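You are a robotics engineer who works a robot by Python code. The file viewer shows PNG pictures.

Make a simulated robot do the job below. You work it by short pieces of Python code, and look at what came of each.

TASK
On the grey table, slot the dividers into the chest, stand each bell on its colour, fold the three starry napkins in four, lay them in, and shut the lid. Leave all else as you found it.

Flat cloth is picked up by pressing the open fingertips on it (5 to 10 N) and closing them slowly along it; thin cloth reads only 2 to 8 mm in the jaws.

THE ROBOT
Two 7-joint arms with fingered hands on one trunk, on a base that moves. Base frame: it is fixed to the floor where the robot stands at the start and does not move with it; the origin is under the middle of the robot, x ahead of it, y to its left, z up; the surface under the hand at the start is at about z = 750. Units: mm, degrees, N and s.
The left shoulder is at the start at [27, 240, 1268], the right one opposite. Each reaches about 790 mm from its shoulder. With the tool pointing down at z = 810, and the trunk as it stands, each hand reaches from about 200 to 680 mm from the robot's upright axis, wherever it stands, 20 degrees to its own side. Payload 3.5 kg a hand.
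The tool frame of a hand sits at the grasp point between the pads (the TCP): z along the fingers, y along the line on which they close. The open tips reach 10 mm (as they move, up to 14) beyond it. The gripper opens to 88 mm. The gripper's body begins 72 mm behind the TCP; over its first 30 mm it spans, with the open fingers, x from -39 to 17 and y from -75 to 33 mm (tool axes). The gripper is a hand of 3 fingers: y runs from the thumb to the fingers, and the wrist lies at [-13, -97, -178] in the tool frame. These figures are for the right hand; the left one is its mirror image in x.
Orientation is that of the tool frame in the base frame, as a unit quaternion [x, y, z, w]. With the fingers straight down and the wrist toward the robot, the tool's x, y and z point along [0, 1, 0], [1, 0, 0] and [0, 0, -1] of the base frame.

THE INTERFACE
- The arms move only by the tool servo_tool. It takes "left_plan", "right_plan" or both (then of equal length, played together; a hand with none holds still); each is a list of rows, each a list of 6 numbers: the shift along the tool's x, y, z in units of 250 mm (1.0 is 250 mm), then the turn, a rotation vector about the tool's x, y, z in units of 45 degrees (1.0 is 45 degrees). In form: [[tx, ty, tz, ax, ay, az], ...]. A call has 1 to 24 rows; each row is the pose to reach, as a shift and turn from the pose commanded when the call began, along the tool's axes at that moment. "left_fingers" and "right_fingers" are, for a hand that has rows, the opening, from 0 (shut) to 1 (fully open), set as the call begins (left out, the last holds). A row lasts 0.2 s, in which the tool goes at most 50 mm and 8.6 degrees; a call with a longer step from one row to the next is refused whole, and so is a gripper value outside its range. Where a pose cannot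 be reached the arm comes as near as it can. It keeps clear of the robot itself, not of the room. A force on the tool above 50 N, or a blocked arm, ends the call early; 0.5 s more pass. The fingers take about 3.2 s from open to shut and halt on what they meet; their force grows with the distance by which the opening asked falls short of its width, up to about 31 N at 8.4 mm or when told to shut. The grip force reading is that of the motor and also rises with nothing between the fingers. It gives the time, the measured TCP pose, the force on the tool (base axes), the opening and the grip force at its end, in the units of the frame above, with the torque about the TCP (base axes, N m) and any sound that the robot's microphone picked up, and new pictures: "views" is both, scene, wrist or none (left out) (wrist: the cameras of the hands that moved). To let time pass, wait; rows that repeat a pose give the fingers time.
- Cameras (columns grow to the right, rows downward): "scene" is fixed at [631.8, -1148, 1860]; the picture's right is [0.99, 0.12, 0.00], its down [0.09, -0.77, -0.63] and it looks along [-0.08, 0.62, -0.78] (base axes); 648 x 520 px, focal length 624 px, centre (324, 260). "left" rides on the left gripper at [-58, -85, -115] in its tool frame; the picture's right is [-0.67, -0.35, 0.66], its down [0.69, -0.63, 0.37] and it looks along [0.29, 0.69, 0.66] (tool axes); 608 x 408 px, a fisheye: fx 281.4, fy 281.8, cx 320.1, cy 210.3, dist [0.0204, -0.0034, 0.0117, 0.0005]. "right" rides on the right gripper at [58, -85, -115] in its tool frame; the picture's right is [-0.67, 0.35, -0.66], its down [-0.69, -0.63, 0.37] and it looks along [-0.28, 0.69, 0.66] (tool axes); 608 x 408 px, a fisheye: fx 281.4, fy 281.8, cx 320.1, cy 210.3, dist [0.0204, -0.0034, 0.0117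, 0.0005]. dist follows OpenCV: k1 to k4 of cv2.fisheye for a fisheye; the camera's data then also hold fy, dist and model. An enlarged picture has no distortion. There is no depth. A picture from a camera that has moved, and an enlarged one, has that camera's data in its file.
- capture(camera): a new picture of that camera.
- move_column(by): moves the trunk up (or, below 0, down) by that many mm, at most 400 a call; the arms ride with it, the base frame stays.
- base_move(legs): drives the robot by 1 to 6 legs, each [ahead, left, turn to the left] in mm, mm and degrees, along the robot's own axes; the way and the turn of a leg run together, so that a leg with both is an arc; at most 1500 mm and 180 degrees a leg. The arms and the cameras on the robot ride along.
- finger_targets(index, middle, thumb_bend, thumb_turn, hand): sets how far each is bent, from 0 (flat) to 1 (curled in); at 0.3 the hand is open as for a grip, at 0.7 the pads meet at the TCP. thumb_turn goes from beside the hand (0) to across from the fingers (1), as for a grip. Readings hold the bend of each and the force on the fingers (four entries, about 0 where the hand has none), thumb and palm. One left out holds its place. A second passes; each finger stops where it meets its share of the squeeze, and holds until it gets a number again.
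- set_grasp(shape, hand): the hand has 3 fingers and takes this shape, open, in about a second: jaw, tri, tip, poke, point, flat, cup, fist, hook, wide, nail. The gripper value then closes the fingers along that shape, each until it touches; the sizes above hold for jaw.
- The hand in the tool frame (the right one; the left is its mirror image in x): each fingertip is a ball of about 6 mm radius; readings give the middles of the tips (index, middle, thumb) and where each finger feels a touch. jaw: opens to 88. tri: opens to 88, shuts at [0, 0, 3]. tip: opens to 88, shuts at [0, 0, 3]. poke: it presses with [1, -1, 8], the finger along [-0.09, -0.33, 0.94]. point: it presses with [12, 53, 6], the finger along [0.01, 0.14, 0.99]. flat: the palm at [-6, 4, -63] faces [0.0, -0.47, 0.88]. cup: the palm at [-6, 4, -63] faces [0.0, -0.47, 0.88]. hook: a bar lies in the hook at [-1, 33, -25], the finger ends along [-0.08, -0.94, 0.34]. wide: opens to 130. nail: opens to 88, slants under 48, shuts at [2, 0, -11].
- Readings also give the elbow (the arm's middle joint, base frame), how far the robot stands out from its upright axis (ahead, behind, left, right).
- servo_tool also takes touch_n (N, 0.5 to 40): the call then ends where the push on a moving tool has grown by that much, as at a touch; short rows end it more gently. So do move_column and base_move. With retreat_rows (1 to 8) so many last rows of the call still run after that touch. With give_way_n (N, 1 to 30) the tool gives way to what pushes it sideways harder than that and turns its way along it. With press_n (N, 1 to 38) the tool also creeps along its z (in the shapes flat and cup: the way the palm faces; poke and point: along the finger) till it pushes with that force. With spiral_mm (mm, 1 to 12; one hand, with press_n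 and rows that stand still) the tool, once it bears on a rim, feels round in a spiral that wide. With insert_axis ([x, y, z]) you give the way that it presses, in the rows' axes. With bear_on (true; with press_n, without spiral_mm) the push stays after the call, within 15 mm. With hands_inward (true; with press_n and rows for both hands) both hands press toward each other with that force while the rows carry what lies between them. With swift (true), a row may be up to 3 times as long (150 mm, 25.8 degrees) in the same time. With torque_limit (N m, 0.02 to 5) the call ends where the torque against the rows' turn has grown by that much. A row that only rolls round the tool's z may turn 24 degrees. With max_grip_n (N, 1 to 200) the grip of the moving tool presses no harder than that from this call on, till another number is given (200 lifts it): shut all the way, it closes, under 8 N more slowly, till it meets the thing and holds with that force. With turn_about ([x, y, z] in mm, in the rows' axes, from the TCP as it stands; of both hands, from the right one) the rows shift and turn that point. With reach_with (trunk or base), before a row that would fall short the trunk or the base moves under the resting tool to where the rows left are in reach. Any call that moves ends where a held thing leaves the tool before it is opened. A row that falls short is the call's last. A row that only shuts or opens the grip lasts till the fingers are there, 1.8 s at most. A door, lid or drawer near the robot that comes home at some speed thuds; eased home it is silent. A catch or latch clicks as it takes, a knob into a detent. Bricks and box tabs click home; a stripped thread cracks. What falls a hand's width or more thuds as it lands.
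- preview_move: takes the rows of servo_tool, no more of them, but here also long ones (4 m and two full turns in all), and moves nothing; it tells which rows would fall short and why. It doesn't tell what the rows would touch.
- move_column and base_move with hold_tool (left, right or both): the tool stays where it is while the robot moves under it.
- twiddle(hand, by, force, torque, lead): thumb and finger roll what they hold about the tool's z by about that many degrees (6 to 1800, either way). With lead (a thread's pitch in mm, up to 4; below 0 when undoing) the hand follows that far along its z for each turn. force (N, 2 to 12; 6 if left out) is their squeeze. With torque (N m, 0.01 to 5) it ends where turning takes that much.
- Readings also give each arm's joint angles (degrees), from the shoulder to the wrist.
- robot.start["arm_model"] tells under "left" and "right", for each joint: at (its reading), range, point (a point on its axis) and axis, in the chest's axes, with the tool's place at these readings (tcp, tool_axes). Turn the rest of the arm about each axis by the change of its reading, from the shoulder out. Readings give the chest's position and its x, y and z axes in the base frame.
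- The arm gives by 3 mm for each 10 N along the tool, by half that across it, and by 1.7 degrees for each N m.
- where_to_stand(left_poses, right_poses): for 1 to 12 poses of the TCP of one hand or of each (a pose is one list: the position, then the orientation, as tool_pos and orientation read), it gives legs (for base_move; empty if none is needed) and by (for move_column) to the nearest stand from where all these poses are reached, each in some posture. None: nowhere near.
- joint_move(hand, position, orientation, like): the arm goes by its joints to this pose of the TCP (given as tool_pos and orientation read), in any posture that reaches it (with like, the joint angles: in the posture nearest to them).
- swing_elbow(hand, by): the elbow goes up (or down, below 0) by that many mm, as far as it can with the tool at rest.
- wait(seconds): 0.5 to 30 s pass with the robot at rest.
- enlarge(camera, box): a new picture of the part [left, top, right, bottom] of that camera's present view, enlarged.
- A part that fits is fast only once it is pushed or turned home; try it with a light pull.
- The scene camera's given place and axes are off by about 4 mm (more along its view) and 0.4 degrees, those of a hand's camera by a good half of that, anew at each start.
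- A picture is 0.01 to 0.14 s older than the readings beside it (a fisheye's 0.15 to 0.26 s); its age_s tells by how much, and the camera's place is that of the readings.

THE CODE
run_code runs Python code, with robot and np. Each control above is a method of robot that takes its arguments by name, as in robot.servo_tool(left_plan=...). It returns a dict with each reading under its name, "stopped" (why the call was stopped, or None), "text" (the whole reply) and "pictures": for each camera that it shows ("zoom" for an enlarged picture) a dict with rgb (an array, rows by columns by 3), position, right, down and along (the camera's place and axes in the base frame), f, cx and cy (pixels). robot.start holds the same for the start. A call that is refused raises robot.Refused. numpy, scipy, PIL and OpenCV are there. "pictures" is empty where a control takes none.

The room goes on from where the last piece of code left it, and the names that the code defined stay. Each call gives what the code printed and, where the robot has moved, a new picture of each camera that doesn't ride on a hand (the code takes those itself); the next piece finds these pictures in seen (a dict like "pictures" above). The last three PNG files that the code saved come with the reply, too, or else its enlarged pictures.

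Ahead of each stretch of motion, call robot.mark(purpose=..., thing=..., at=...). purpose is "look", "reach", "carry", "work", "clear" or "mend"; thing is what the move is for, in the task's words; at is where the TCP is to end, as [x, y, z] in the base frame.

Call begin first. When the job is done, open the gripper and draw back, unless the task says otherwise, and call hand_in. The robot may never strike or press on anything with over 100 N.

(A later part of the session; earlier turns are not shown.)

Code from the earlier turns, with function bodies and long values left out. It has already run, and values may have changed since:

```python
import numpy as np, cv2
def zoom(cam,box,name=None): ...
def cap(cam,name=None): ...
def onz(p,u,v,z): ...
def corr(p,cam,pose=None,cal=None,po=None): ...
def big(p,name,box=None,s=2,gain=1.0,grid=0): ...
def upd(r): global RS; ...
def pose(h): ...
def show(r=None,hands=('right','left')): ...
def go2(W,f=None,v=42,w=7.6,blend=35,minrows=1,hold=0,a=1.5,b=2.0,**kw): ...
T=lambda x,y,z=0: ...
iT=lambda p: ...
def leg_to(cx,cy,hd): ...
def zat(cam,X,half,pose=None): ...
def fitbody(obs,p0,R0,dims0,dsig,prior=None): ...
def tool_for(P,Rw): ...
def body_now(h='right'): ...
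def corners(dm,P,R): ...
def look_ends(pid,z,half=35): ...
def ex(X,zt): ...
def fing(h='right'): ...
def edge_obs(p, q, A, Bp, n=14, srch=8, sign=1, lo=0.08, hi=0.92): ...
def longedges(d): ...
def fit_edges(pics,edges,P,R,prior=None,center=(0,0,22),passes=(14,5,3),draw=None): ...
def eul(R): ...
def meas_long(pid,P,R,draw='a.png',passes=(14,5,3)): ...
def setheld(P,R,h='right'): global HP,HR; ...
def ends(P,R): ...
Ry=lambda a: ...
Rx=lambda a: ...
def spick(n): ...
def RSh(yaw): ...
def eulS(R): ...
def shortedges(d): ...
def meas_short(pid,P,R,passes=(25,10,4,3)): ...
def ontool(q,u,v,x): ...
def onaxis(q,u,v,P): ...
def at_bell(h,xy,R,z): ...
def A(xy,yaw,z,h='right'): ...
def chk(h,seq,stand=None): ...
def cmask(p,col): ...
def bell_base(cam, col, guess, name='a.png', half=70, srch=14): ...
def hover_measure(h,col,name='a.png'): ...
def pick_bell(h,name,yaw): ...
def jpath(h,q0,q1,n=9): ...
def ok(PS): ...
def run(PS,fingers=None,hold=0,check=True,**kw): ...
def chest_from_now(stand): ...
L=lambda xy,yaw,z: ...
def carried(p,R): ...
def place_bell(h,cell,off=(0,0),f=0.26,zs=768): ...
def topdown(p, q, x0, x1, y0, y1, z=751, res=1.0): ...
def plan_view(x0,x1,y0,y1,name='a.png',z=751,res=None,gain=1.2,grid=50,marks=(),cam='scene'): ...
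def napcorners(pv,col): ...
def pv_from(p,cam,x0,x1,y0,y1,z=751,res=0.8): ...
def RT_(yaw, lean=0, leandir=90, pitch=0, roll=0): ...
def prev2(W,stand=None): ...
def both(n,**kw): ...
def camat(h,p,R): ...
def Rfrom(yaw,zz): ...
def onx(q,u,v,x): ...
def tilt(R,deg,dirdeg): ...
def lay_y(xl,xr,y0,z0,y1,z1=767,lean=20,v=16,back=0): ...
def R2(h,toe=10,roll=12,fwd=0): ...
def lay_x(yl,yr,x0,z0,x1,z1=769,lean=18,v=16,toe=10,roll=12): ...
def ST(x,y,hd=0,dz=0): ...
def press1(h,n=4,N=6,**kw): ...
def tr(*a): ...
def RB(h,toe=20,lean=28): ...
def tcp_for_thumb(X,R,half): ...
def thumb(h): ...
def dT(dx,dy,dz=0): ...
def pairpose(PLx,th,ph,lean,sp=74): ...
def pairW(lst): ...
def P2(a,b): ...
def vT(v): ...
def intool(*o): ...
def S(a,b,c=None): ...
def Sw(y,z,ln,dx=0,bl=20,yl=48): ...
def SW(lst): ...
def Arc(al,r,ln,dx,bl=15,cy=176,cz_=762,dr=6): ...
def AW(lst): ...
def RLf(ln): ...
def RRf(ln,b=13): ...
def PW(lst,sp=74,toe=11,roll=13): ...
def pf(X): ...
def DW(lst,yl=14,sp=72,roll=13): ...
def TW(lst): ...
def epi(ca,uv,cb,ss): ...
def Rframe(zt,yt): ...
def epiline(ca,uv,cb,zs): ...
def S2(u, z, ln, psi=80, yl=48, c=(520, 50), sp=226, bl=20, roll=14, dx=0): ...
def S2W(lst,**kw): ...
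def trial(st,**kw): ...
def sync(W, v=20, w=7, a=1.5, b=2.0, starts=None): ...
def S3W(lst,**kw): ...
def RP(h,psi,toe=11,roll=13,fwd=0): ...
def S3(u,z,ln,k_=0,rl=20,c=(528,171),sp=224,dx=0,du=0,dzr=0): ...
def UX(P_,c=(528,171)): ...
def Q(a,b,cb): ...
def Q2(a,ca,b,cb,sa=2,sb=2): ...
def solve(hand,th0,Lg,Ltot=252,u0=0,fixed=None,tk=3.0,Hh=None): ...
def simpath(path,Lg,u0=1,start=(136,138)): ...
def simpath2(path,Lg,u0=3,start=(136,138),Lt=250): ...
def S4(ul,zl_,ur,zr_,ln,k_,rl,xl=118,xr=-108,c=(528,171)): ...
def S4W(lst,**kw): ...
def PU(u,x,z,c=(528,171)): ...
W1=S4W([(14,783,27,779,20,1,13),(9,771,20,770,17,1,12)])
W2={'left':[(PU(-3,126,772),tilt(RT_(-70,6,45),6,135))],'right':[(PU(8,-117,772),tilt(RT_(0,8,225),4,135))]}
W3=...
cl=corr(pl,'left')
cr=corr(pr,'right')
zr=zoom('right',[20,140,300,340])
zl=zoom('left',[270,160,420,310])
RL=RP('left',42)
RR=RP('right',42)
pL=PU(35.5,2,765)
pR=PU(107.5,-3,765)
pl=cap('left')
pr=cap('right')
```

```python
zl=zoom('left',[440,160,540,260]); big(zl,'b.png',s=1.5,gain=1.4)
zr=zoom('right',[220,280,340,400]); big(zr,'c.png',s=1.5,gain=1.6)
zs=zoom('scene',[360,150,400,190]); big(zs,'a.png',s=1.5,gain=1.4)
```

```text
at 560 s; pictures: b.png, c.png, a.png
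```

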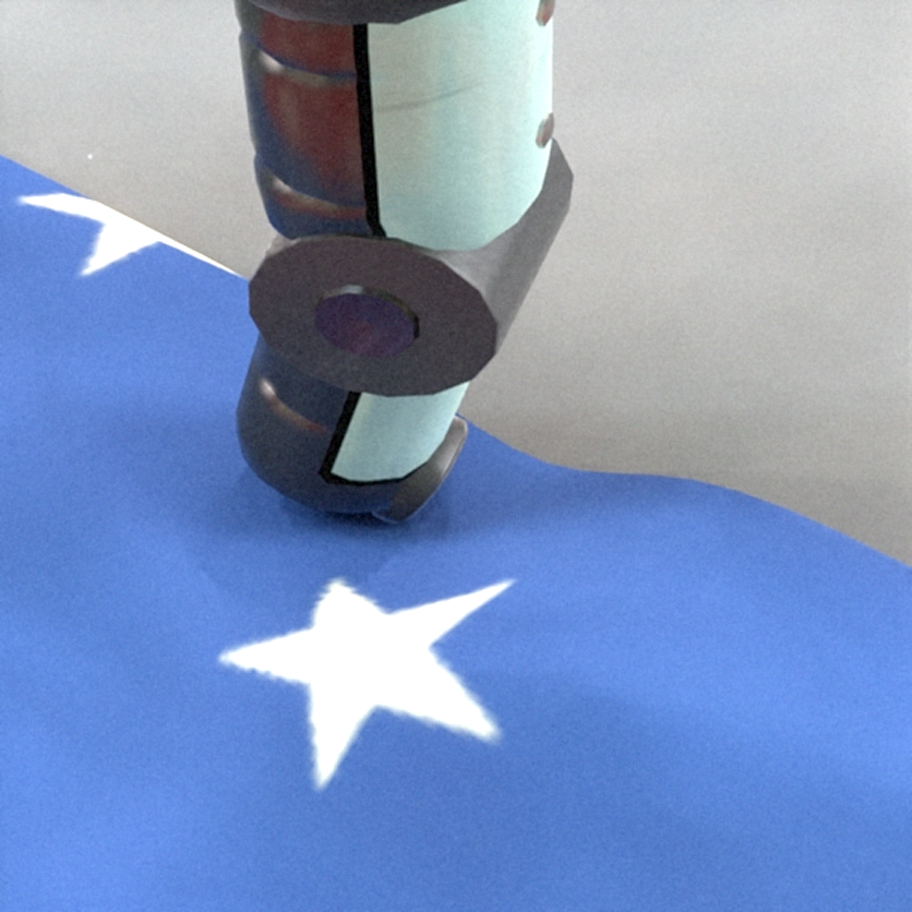

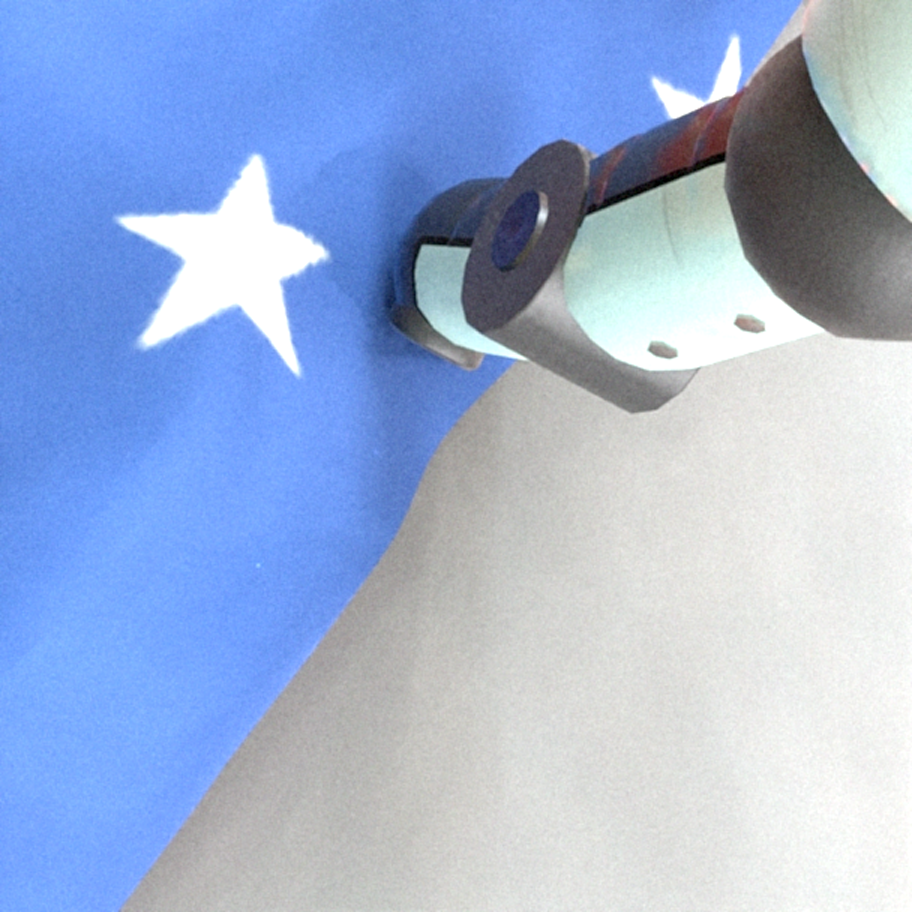

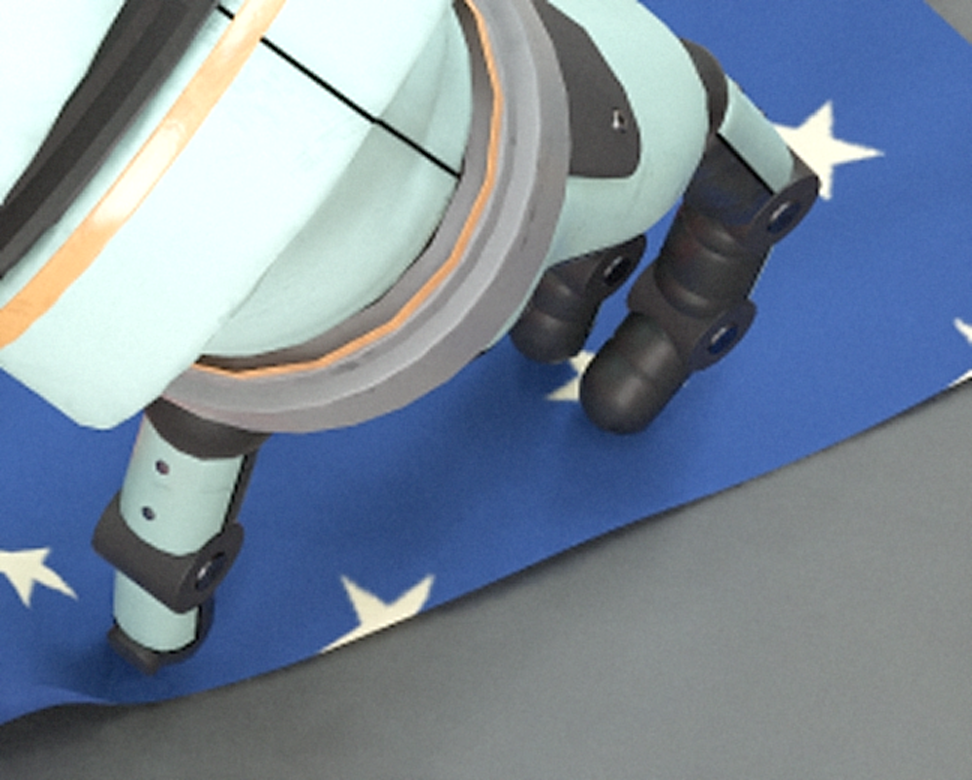

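```python
robot.mark(purpose='work',thing='blue starry napkin',at=[float(x) for x in pose('right')[0]])
both(11,press_n=7,left_fingers=0,right_fingers=0,max_grip_n=14)
show(); fing('left'); fing('right'); print(UX(iT(pose('left')[0])),UX(iT(pose('right')[0])))
pl=cap('left'); pr=cap('right')
zs=zoom('scene',[310,120,420,200]); big(zs,'a.png',s=1.7,gain=1.4)
zr=zoom('right',[90,90,390,390]); big(zr,'c.png',s=1.8,gain=1.5)
zl=zoom('left',[250,100,550,400]); big(zl,'b.png',s=1.8,gain=1.4)
```

```text
t 565.0 stopped: None base [44.9, 5.2, -5.5] chest [65.8, 4.0, 1134.4]
right [606.9  35.2 761.5] yaw 47.2 z [-0.13   0.181 -0.975] F [-3.1, 2.3, 8.1] M [0.16, -0.28, -0.33] w 0.0 gf 14.0 elbow [375.0, -268.0, 1017.0] q [74.1, 18.7, -75.7, 58.6, 96.7, -39.6, 7.7]
left [567.3  89.4 762. ] yaw 25.8 z [ 0.138 -0.183 -0.973] F [-0.1, -1.3, 7.6] M [-0.04, -0.12, 0.04] w 0.0 gf 13.8 elbow [423.0, 338.0, 1075.0] q [78.0, 45.8, -98.6, 107.4, 52.6, -89.9, 163.0]
565.0 [[-6.5, 2.5, 3.2], [8.2, 3.5, 2.4], [-1.4, -10.4, 3.4]] [0.1, 0.0, 0.0, 0.0, 0.0, 0.0] [None, None, [-2.6, -19.4, 10.4]] 13.8
565.0 [[6.9, 1.1, 3.6], [-8.8, 5.0, 1.4], [0.8, -11.1, 3.4]] [0.0, 0.0, 0.0, 0.0, 0.0, 0.0] [None, None, [2.9, -22.3, 10.5]] 14.0
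[ 37.   2. 762.] [104.  -2. 762.]
at 565 s; pictures: scene, a.png, c.png, b.png
```

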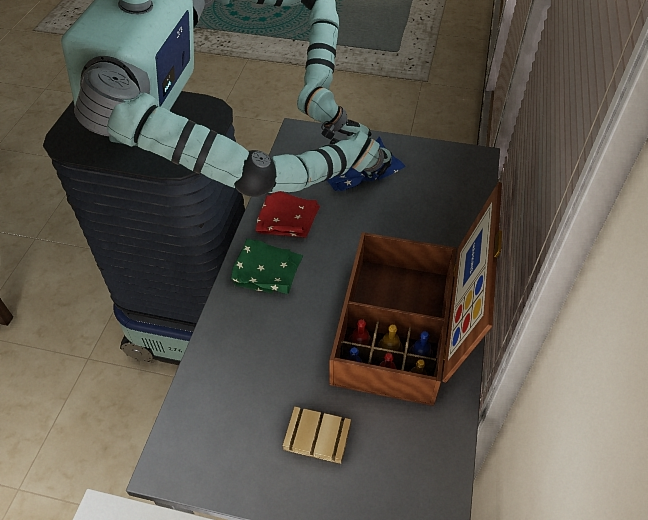

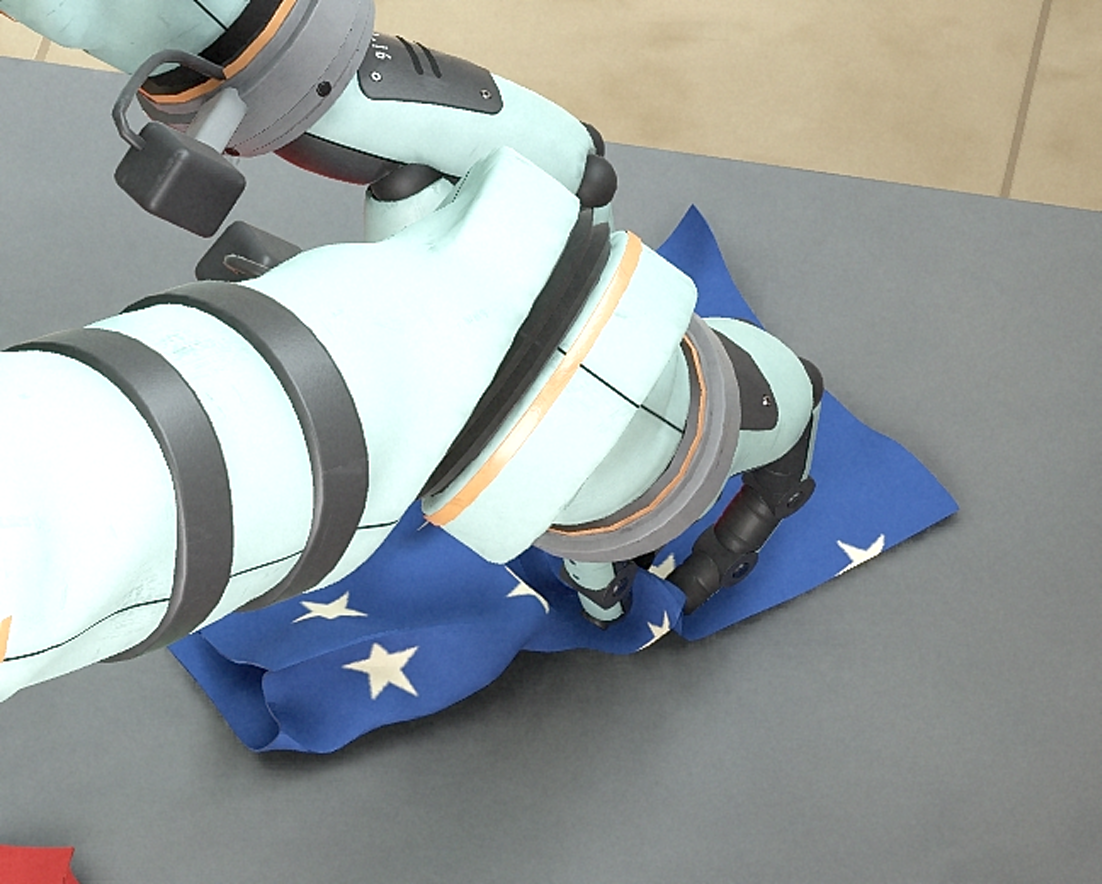

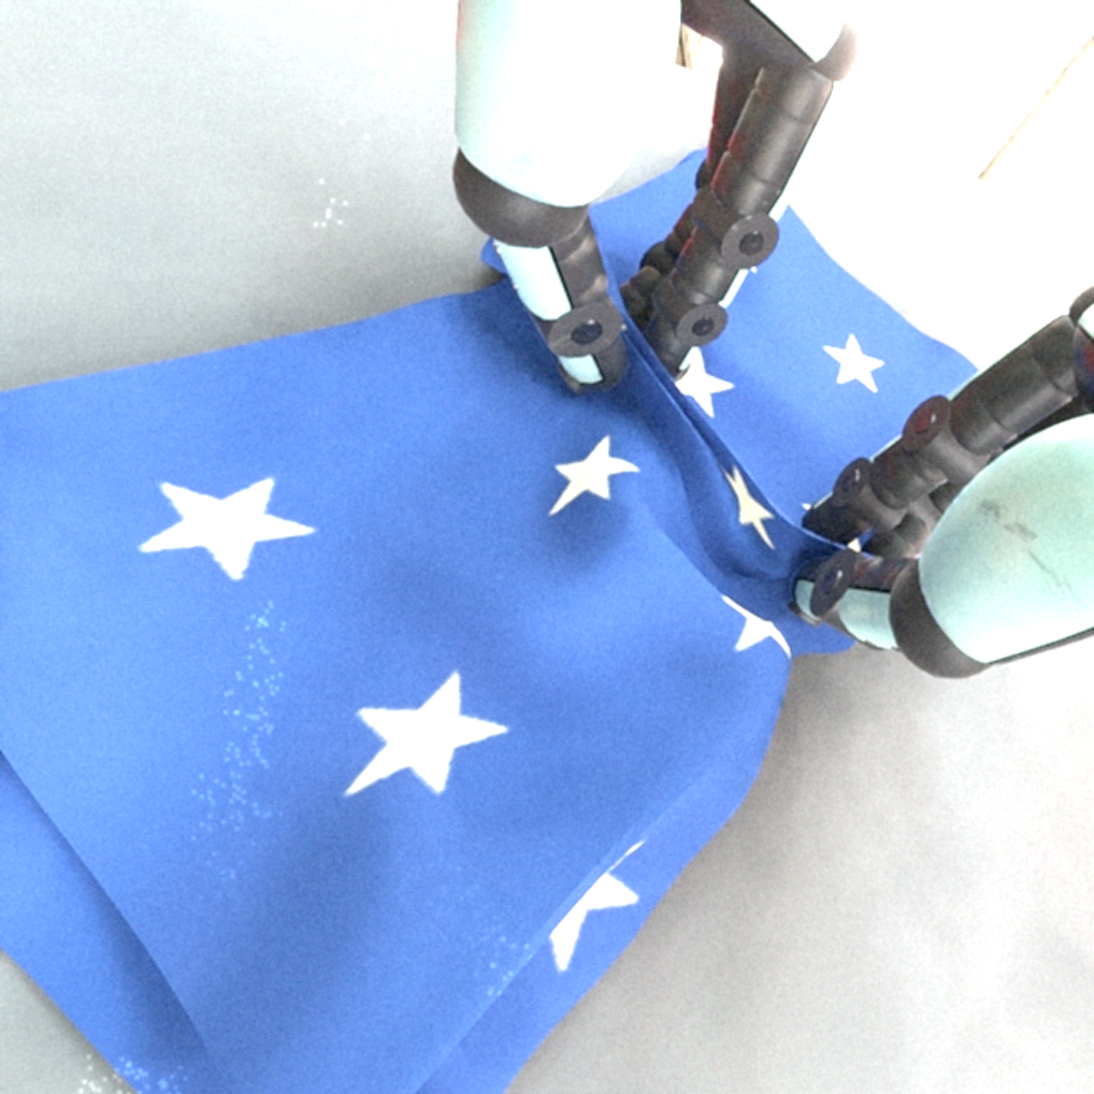

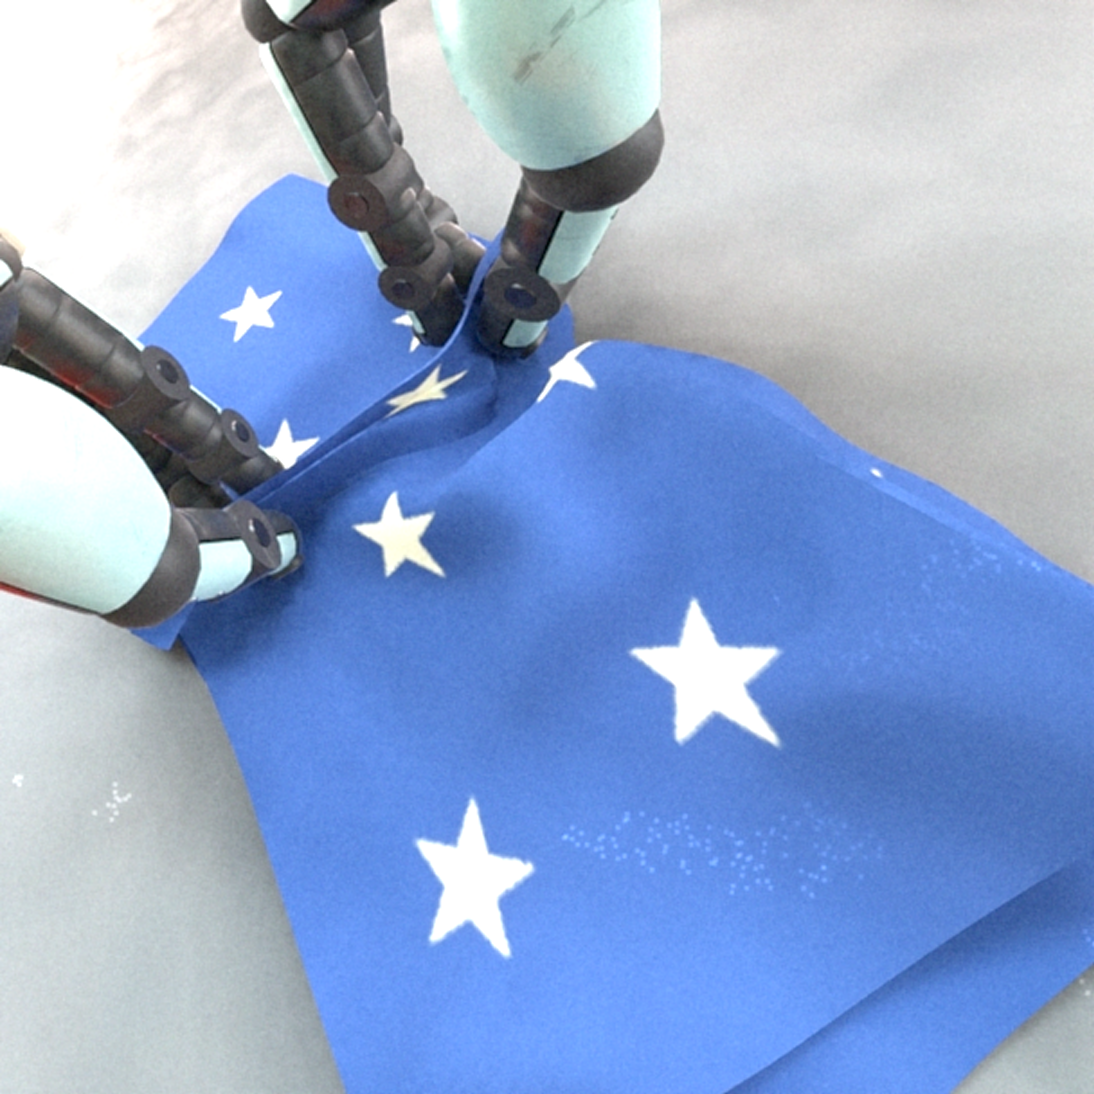

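```python
cl=corr(zl,'left'); cr=corr(zr,'right')
for nm,a,b in (('near r5',(474,882),(232,523)),('near r4',(707,677),(426,737)),('c2 203',(398,537),(595,474)),('mid r4',(428,391),(749,507)),('far r4',(250,313),(853,363)),('c4 203',(285,445),(702,385))):
    print(nm,Q2(a,cl,b,cr,1.8,1.8))
for nm,uv,zz in (('top edge',(730,1090),756),('top edge',(1090,853),756),('bot edge',(955,1090),752),('bot edge',(1090,968),752)):
    print(nm,UX(iT(onz(cl,uv[0]/1.8,uv[1]/1.8,zz))))
for nm,uv,zz in (('top edge',(5,755),756),('top edge',(200,1030),756),('bot edge',(0,950),752),('bot edge',(140,1090),752)):
    print(nm,UX(iT(onz(cr,uv[0]/1.8,uv[1]/1.8,zz))))
big(pr,'c.png',s=2,gain=1.4,grid=50)
zr2=zoom('right',[180,110,280,210]); big(zr2,'a.png',s=1.5,gain=1.5)
```

```text
near r5 ([23.0, -69.0, 748.0], 0.3)
near r4 ([69.0, -75.0, 754.0], 0.1)
c2 203 ([54.0, -26.0, 755.0], 0.0)
mid r4 ([81.0, -10.0, 759.0], 0.0)
far r4 ([75.0, 58.0, 749.0], 0.2)
c4 203 ([53.0, 12.0, 752.0], 0.4)
top edge [  33. -101.  756.]
top edge [  79. -108.  756.]
bot edge [  50. -112.  752.]
bot edge [  69. -113.  752.]
top edge [  38. -102.  756.]
top edge [  76. -108.  756.]
bot edge [  54. -113.  752.]
bot edge [  76. -114.  752.]
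at 565 s; pictures: c.png, a.png
```

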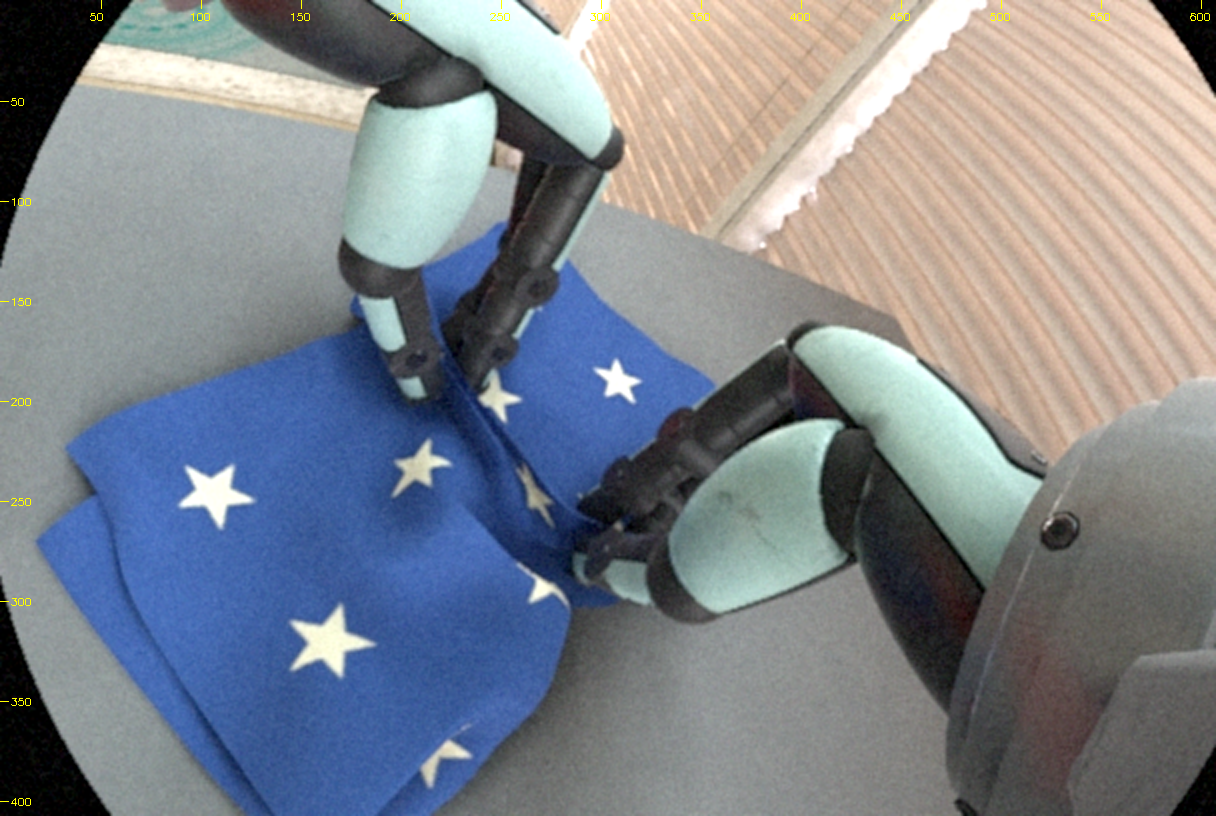

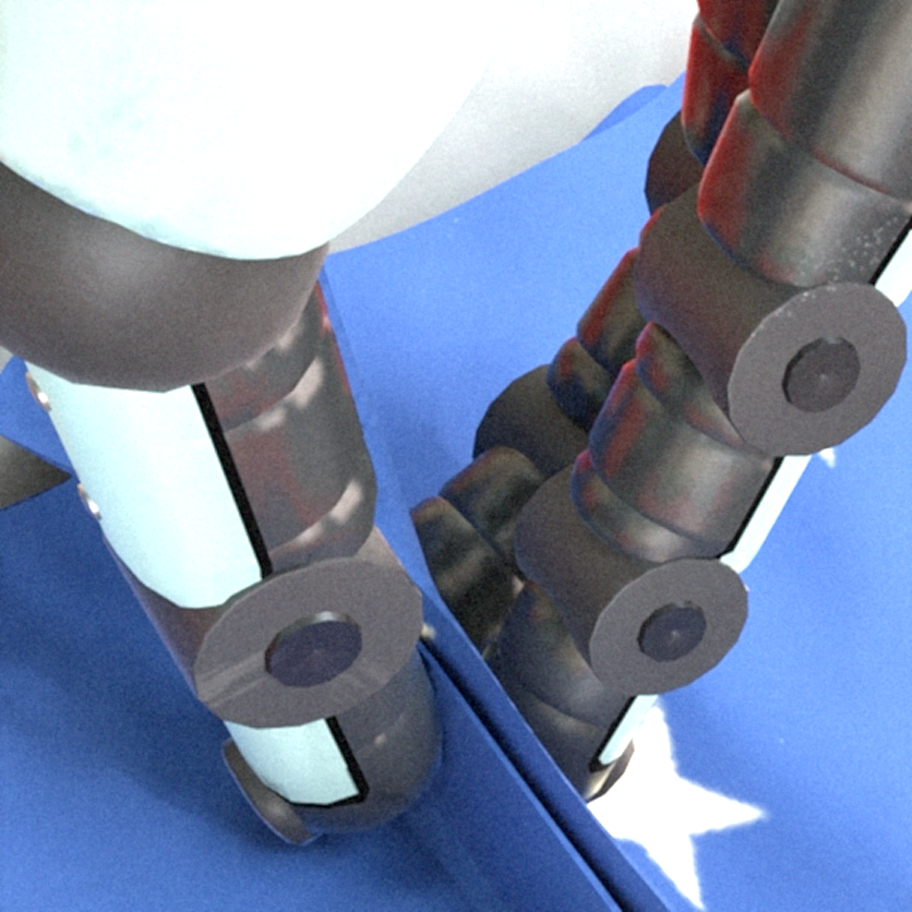

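```python
def PP(x,y,z,psi,ln=0,sp=69,toe=11,roll=13):
    d=np.array([-np.sin(np.radians(psi)),np.cos(np.radians(psi))])*sp/2
    return {'left':(T(x+d[0],y+d[1],z),RP('left',psi,toe,roll,ln)),'right':(T(x-d[0],y-d[1],z),RP('right',psi,toe,roll,ln))}
def PPW(lst,**kw):
    ps=[PP(*a,**kw) for a in lst]; return {h:[q[h] for q in ps] for h in ('left','right')}
m=iT((pose('left')[0]+pose('right')[0])/2); print(m)
Wl=PPW([(m[0],m[1],800,42),(m[0],m[1],870,41),(m[0],m[1]-8,915,34),(585,70,965,14),(600,30,992,0)])
PS=sync(Wl,v=20,w=5)
robot.mark(purpose='work',thing='blue starry napkin',at=[float(x) for x in Wl['right'][-1][0]])
run(PS,None,3)
show(); fing('left'); fing('right')
pl=cap('left'); pr=cap('right')
z=zoom('scene',[330,70,440,180]); big(z,'a.png',s=1.7,gain=1.4)
big(pl,'b.png',box=[250,100,550,408],s=3,gain=1.4,grid=50); big(pr,'c.png',box=[90,100,390,408],s=3,gain=1.6,grid=50)
```

```text
[577.904 120.807 761.75 ]
t 569.1 stopped: None base [44.9, 5.2, -5.5] chest [68.0, 3.3, 1133.4]
right [597.6 -65.9 988.4] yaw 4.8 z [ 0.02   0.224 -0.974] F [0.2, 3.0, -1.1] M [0.26, -0.19, -0.15] w 0.0 gf 14.1 elbow [364.0, -380.0, 1190.0] q [99.0, 49.9, -80.6, 104.2, 80.4, -68.3, 99.3]
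left [603.8   2.6 987.7] yaw -16.5 z [-0.033 -0.222 -0.974] F [-1.8, -3.3, -0.3] M [-0.18, -0.1, 0.07] w 0.0 gf 13.9 elbow [423.0, 353.1, 1180.0] q [94.8, 55.5, -77.0, 106.9, 81.5, -67.9, 94.1]
569.1 [[-7.9, 2.6, 3.9], [8.2, 3.5, 2.4], [-2.6, -9.9, 2.7]] [0.1, 0.0, 0.0, 0.0, 0.0, 0.0] [None, None, [-2.6, -19.4, 10.4]] 13.9
569.1 [[6.8, 1.6, 3.0], [-10.7, 3.3, 1.0], [0.7, -10.1, 2.0]] [0.0, 0.1, 0.0, 0.0, 0.0, 0.0] [None, None, [2.9, -22.3, 10.5]] 14.1
at 569 s; pictures: scene, a.png, b.png, c.png
```

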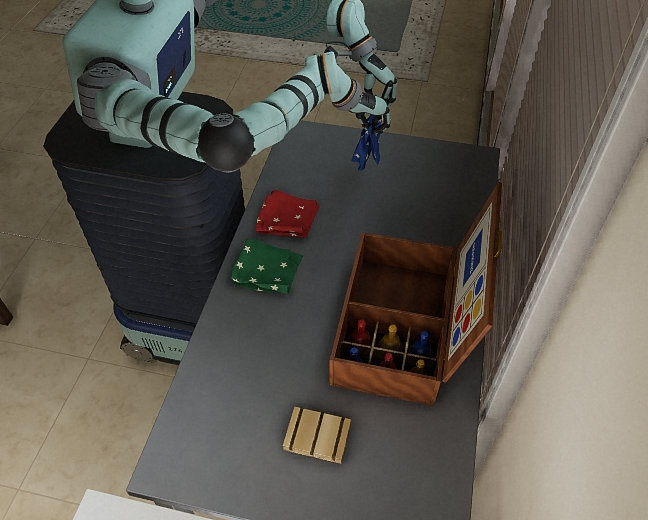

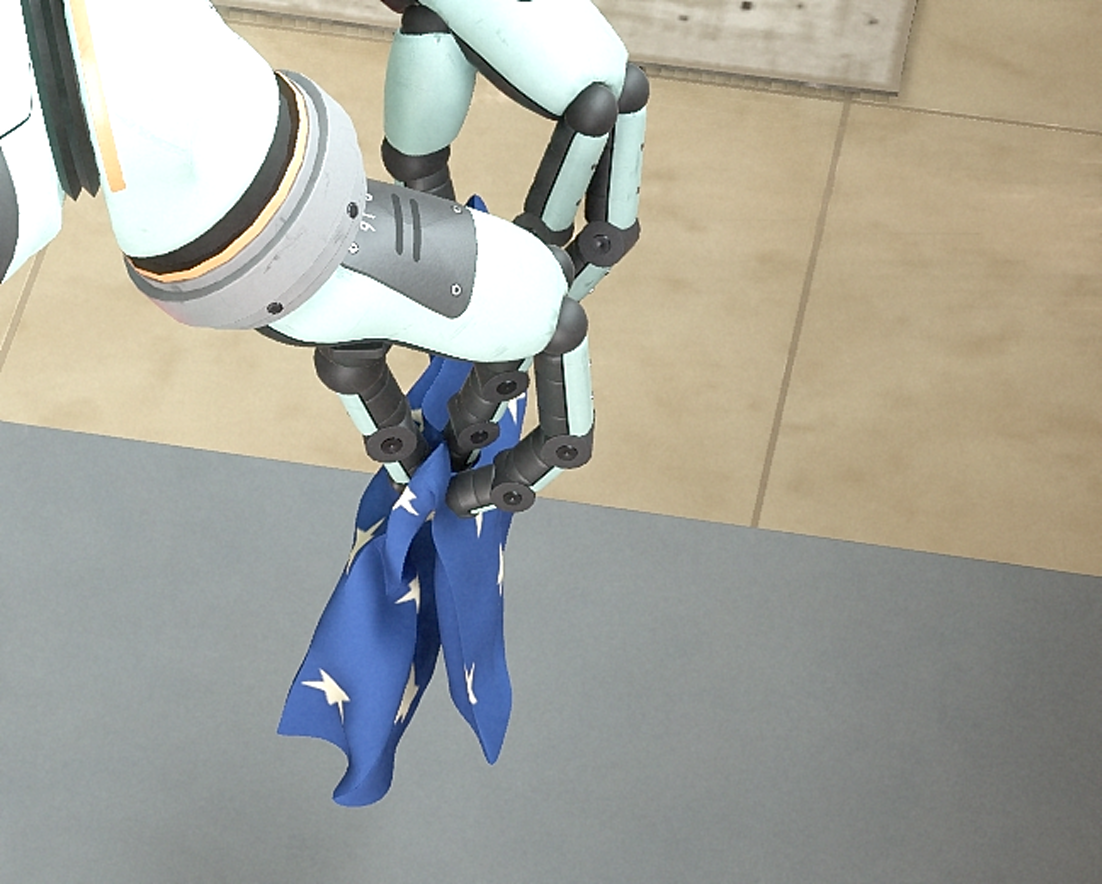

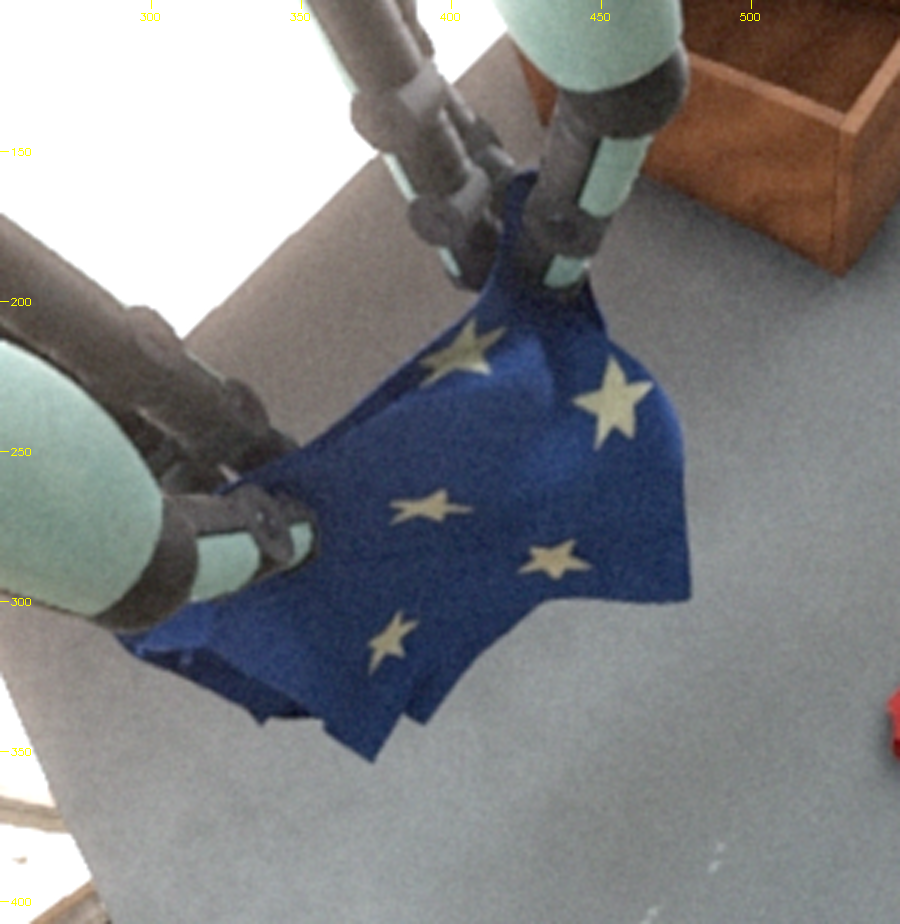

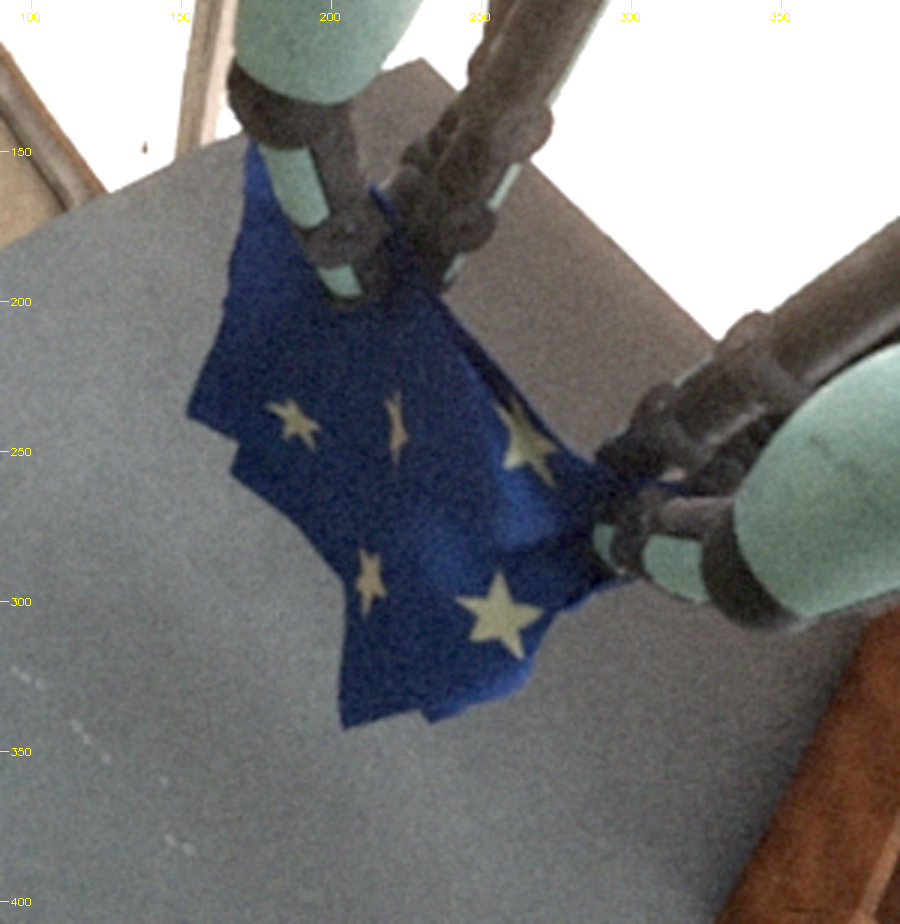

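```python
cl=corr(pl,'left'); cr=corr(pr,'right'); cz=corr(z,'scene')
def LB(uv): return (cl,250+uv[0]/3,100+uv[1]/3)
def RBx(uv): return (cr,90+uv[0]/3,100+uv[1]/3)
def SZ(uv,s=1.7): return (cz,uv[0]/s,uv[1]/s)
print('outer near corner',tr(LB((373,762)),RBx((187,414))),'inner',tr(LB((424,723)),RBx((231,471))),'loop corner',tr(LB((691,599)),RBx((343,728))),tr(SZ((278,734)),RBx((343,728))))
print('stars',tr(LB((392,640)),RBx((294,423))),tr(LB((555,559)),RBx((370,580))),tr(LB((430,507)),RBx((395,428))),tr(LB((613,402)),RBx((500,613))),tr(LB((462,352)),RBx((528,443))))
print('loop low',tr(SZ((345,803)),RBx((430,722))))
for nm,uv in (('far loop corner',(492,764)),('far star',(471,685))):
    print(nm,[iT(onz(cz,uv[0]/1.7,uv[1]/1.7,zz)).round().tolist() for zz in (865,875,885,905)])
print('far left corner',[iT(onz(*LB((262,725)),zz)).round().tolist() for zz in (865,875,885)])
print(iT(pose('left')[0]),iT(pose('right')[0]))
zl=zoom('left',[270,270,420,380]); big(zl,'b.png',s=1.6,gain=1.6)
```

```text
outer near corner (array([579.,  95., 892.]), [0.3, 0.3]) inner (array([586.,  81., 868.]), [0.2, 0.2]) loop corner (array([554.,   5., 877.]), [0.3, 0.3]) (array([555.,   5., 873.]), [0.4, 0.4])
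stars (array([593.,  68., 913.]), [0.5, 0.5]) (array([579.,  26., 910.]), [0.4, 0.4]) (array([587.,  41., 960.]), [0.3, 0.3]) (array([577.,  -0., 955.]), [0.3, 0.3]) (array([591.,  18., 985.]), [0.4, 0.4])
loop low (array([577., -12., 865.]), [1.7, 1.7])
far loop corner [[617.0, 15.0, 865.0], [619.0, 4.0, 875.0], [620.0, -7.0, 885.0], [623.0, -29.0, 905.0]]
far star [[606.0, 48.0, 865.0], [607.0, 36.0, 875.0], [608.0, 25.0, 885.0], [611.0, 3.0, 905.0]]
far left corner [[622.0, 122.0, 865.0], [617.0, 119.0, 875.0], [612.0, 116.0, 885.0]]
[600.502  63.08  987.7  ] [601.196  -5.696 988.4  ]
at 569 s; pictures: b.png
```

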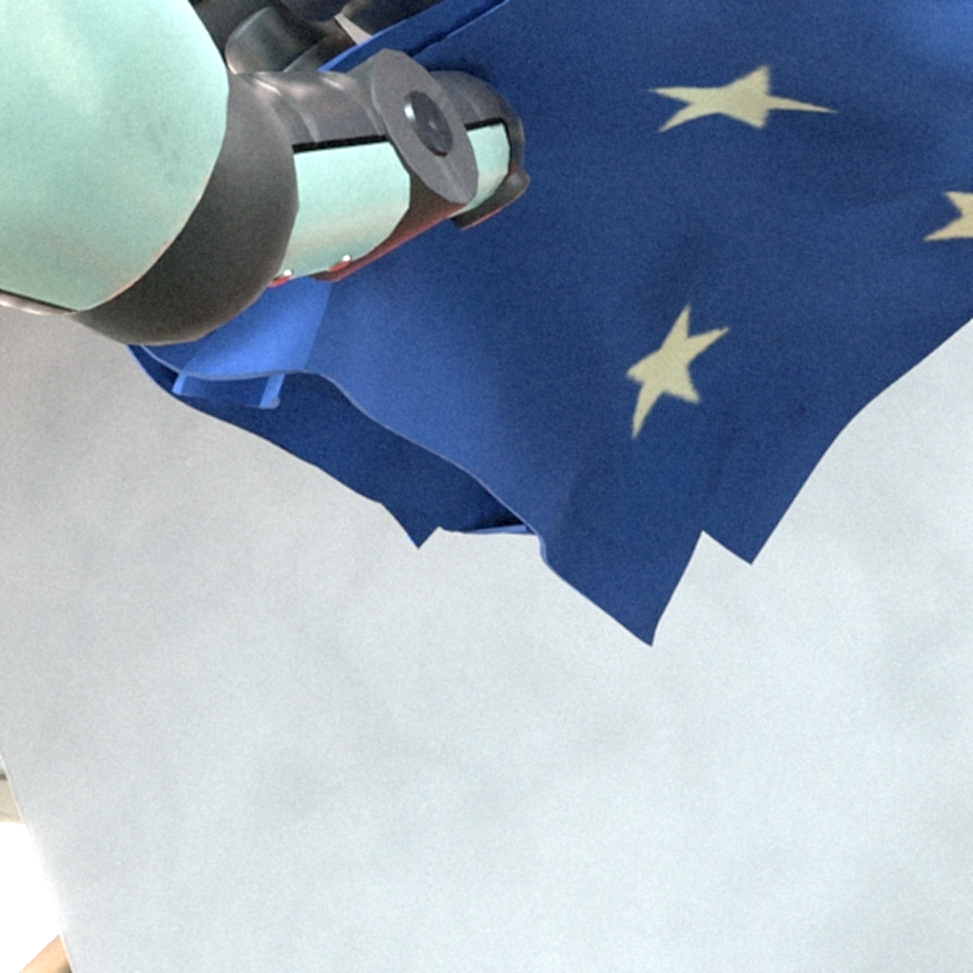

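```python
lay=[(700,-287,985,0,6),(735,-287,930,0,14),(770,-287,896,0,20),(795,-287,886,0,22),(780,-287,872,0,22),(755,-287,862,0,20),(728,-287,845,0,15),(705,-287,823,0,9),(690,-287,805,0,4)]
g=[(700,-287,900,0,0),(500,-260,900,0,0),(365,-253,765,0,0),(375,-253,830,0,-3),(430,-255,910,0,-3),(560,-270,990,0,0)]
r_=[(700,-287,900,0,0),(500,-150,900,0,0),(370,-98,765,0,0),(385,-98,830,0,-3),(440,-110,910,0,-3),(560,-200,990,0,0)]
for sx,sy in ((44,-235),(44,-200),(60,-220)):
    print(sx,sy)
    print(prev2(PPW(lay+g),ST(sx,sy))); print(prev2(PPW(lay[-3:]+r_),ST(sx,sy)))
```

```text
44 -235
every row is in reach
every row is in reach
44 -200
every row is in reach
every row is in reach
60 -220
right hand would fall short: row 14, 15 (row 14: the arm would meet the robot's body; short by 85.0 mm and 0.0 degrees; another posture of the arm reaches the last pose; with reach_with the robot looks for a place from which the rows are in reach)
left hand would fall short: row 7, 8, 9 (row 7: joint 4 at its end (1 is at the shoulder); short by 31.0 mm and 1.0 degrees; another posture of the arm reaches the last pose; with reach_with the robot looks for a place from which the rows are in reach)
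at 569 s; pictures: scene
```

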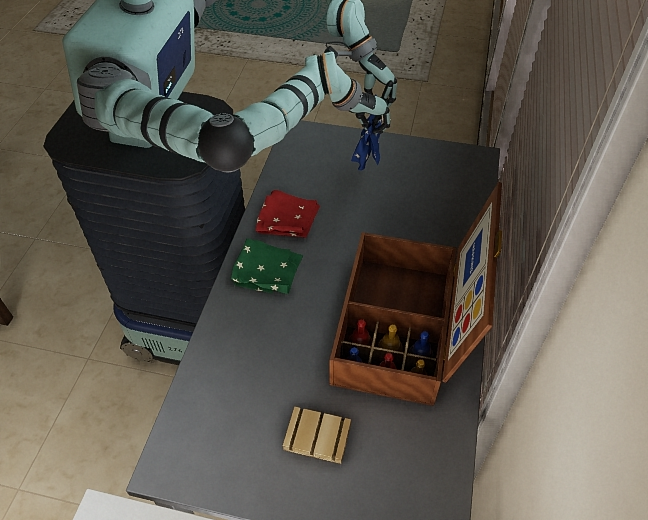

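```python
robot.mark(purpose='carry',thing='blue starry napkin',at=[float(x) for x in T(700,-321,985)])
upd(robot.base_move(legs=[leg_to(*ST(42,-225)[:3])]))
print(iT(pose('left')[0]),iT(pose('right')[0]))
Wl=PPW([(660,-262,988,0,3),(712,-287,975,0,8),(735,-287,935,0,14)])
run(sync(Wl,v=22,w=5),None,2)
show()
pl=cap('left'); pr=cap('right')
z=zoom('scene',[330,170,500,320]); big(z,'a.png',s=1.7,gain=1.5)
big(pl,'b.png',s=2,gain=1.4,grid=50); big(pr,'c.png',s=2,gain=1.6,grid=50)
```

```text
[ 597.879 -175.382  987.7  ] [ 597.658 -244.05   988.9  ]
t 574.6 stopped: None base [17.9, -227.6, -5.9] chest [42.0, -230.8, 1133.4]
right [ 699.6 -393.8  935.3] yaw 5.4 z [ 0.26   0.201 -0.944] F [1.0, 2.5, -1.7] M [0.29, -0.02, -0.09] w 0.0 gf 13.4 elbow [333.0, -624.0, 1120.0] q [84.9, 47.2, -75.9, 79.3, 59.9, -43.6, 73.6]
left [ 706.  -325.9  935.1] yaw -17.0 z [ 0.208 -0.249 -0.946] F [-0.4, -3.0, 0.6] M [-0.21, 0.08, 0.17] w 0.0 gf 13.7 elbow [424.0, -3.0, 1115.0] q [90.3, 29.3, -77.1, 67.9, 57.4, -50.7, 82.7]
at 575 s; pictures: scene, a.png, b.png, c.png
```

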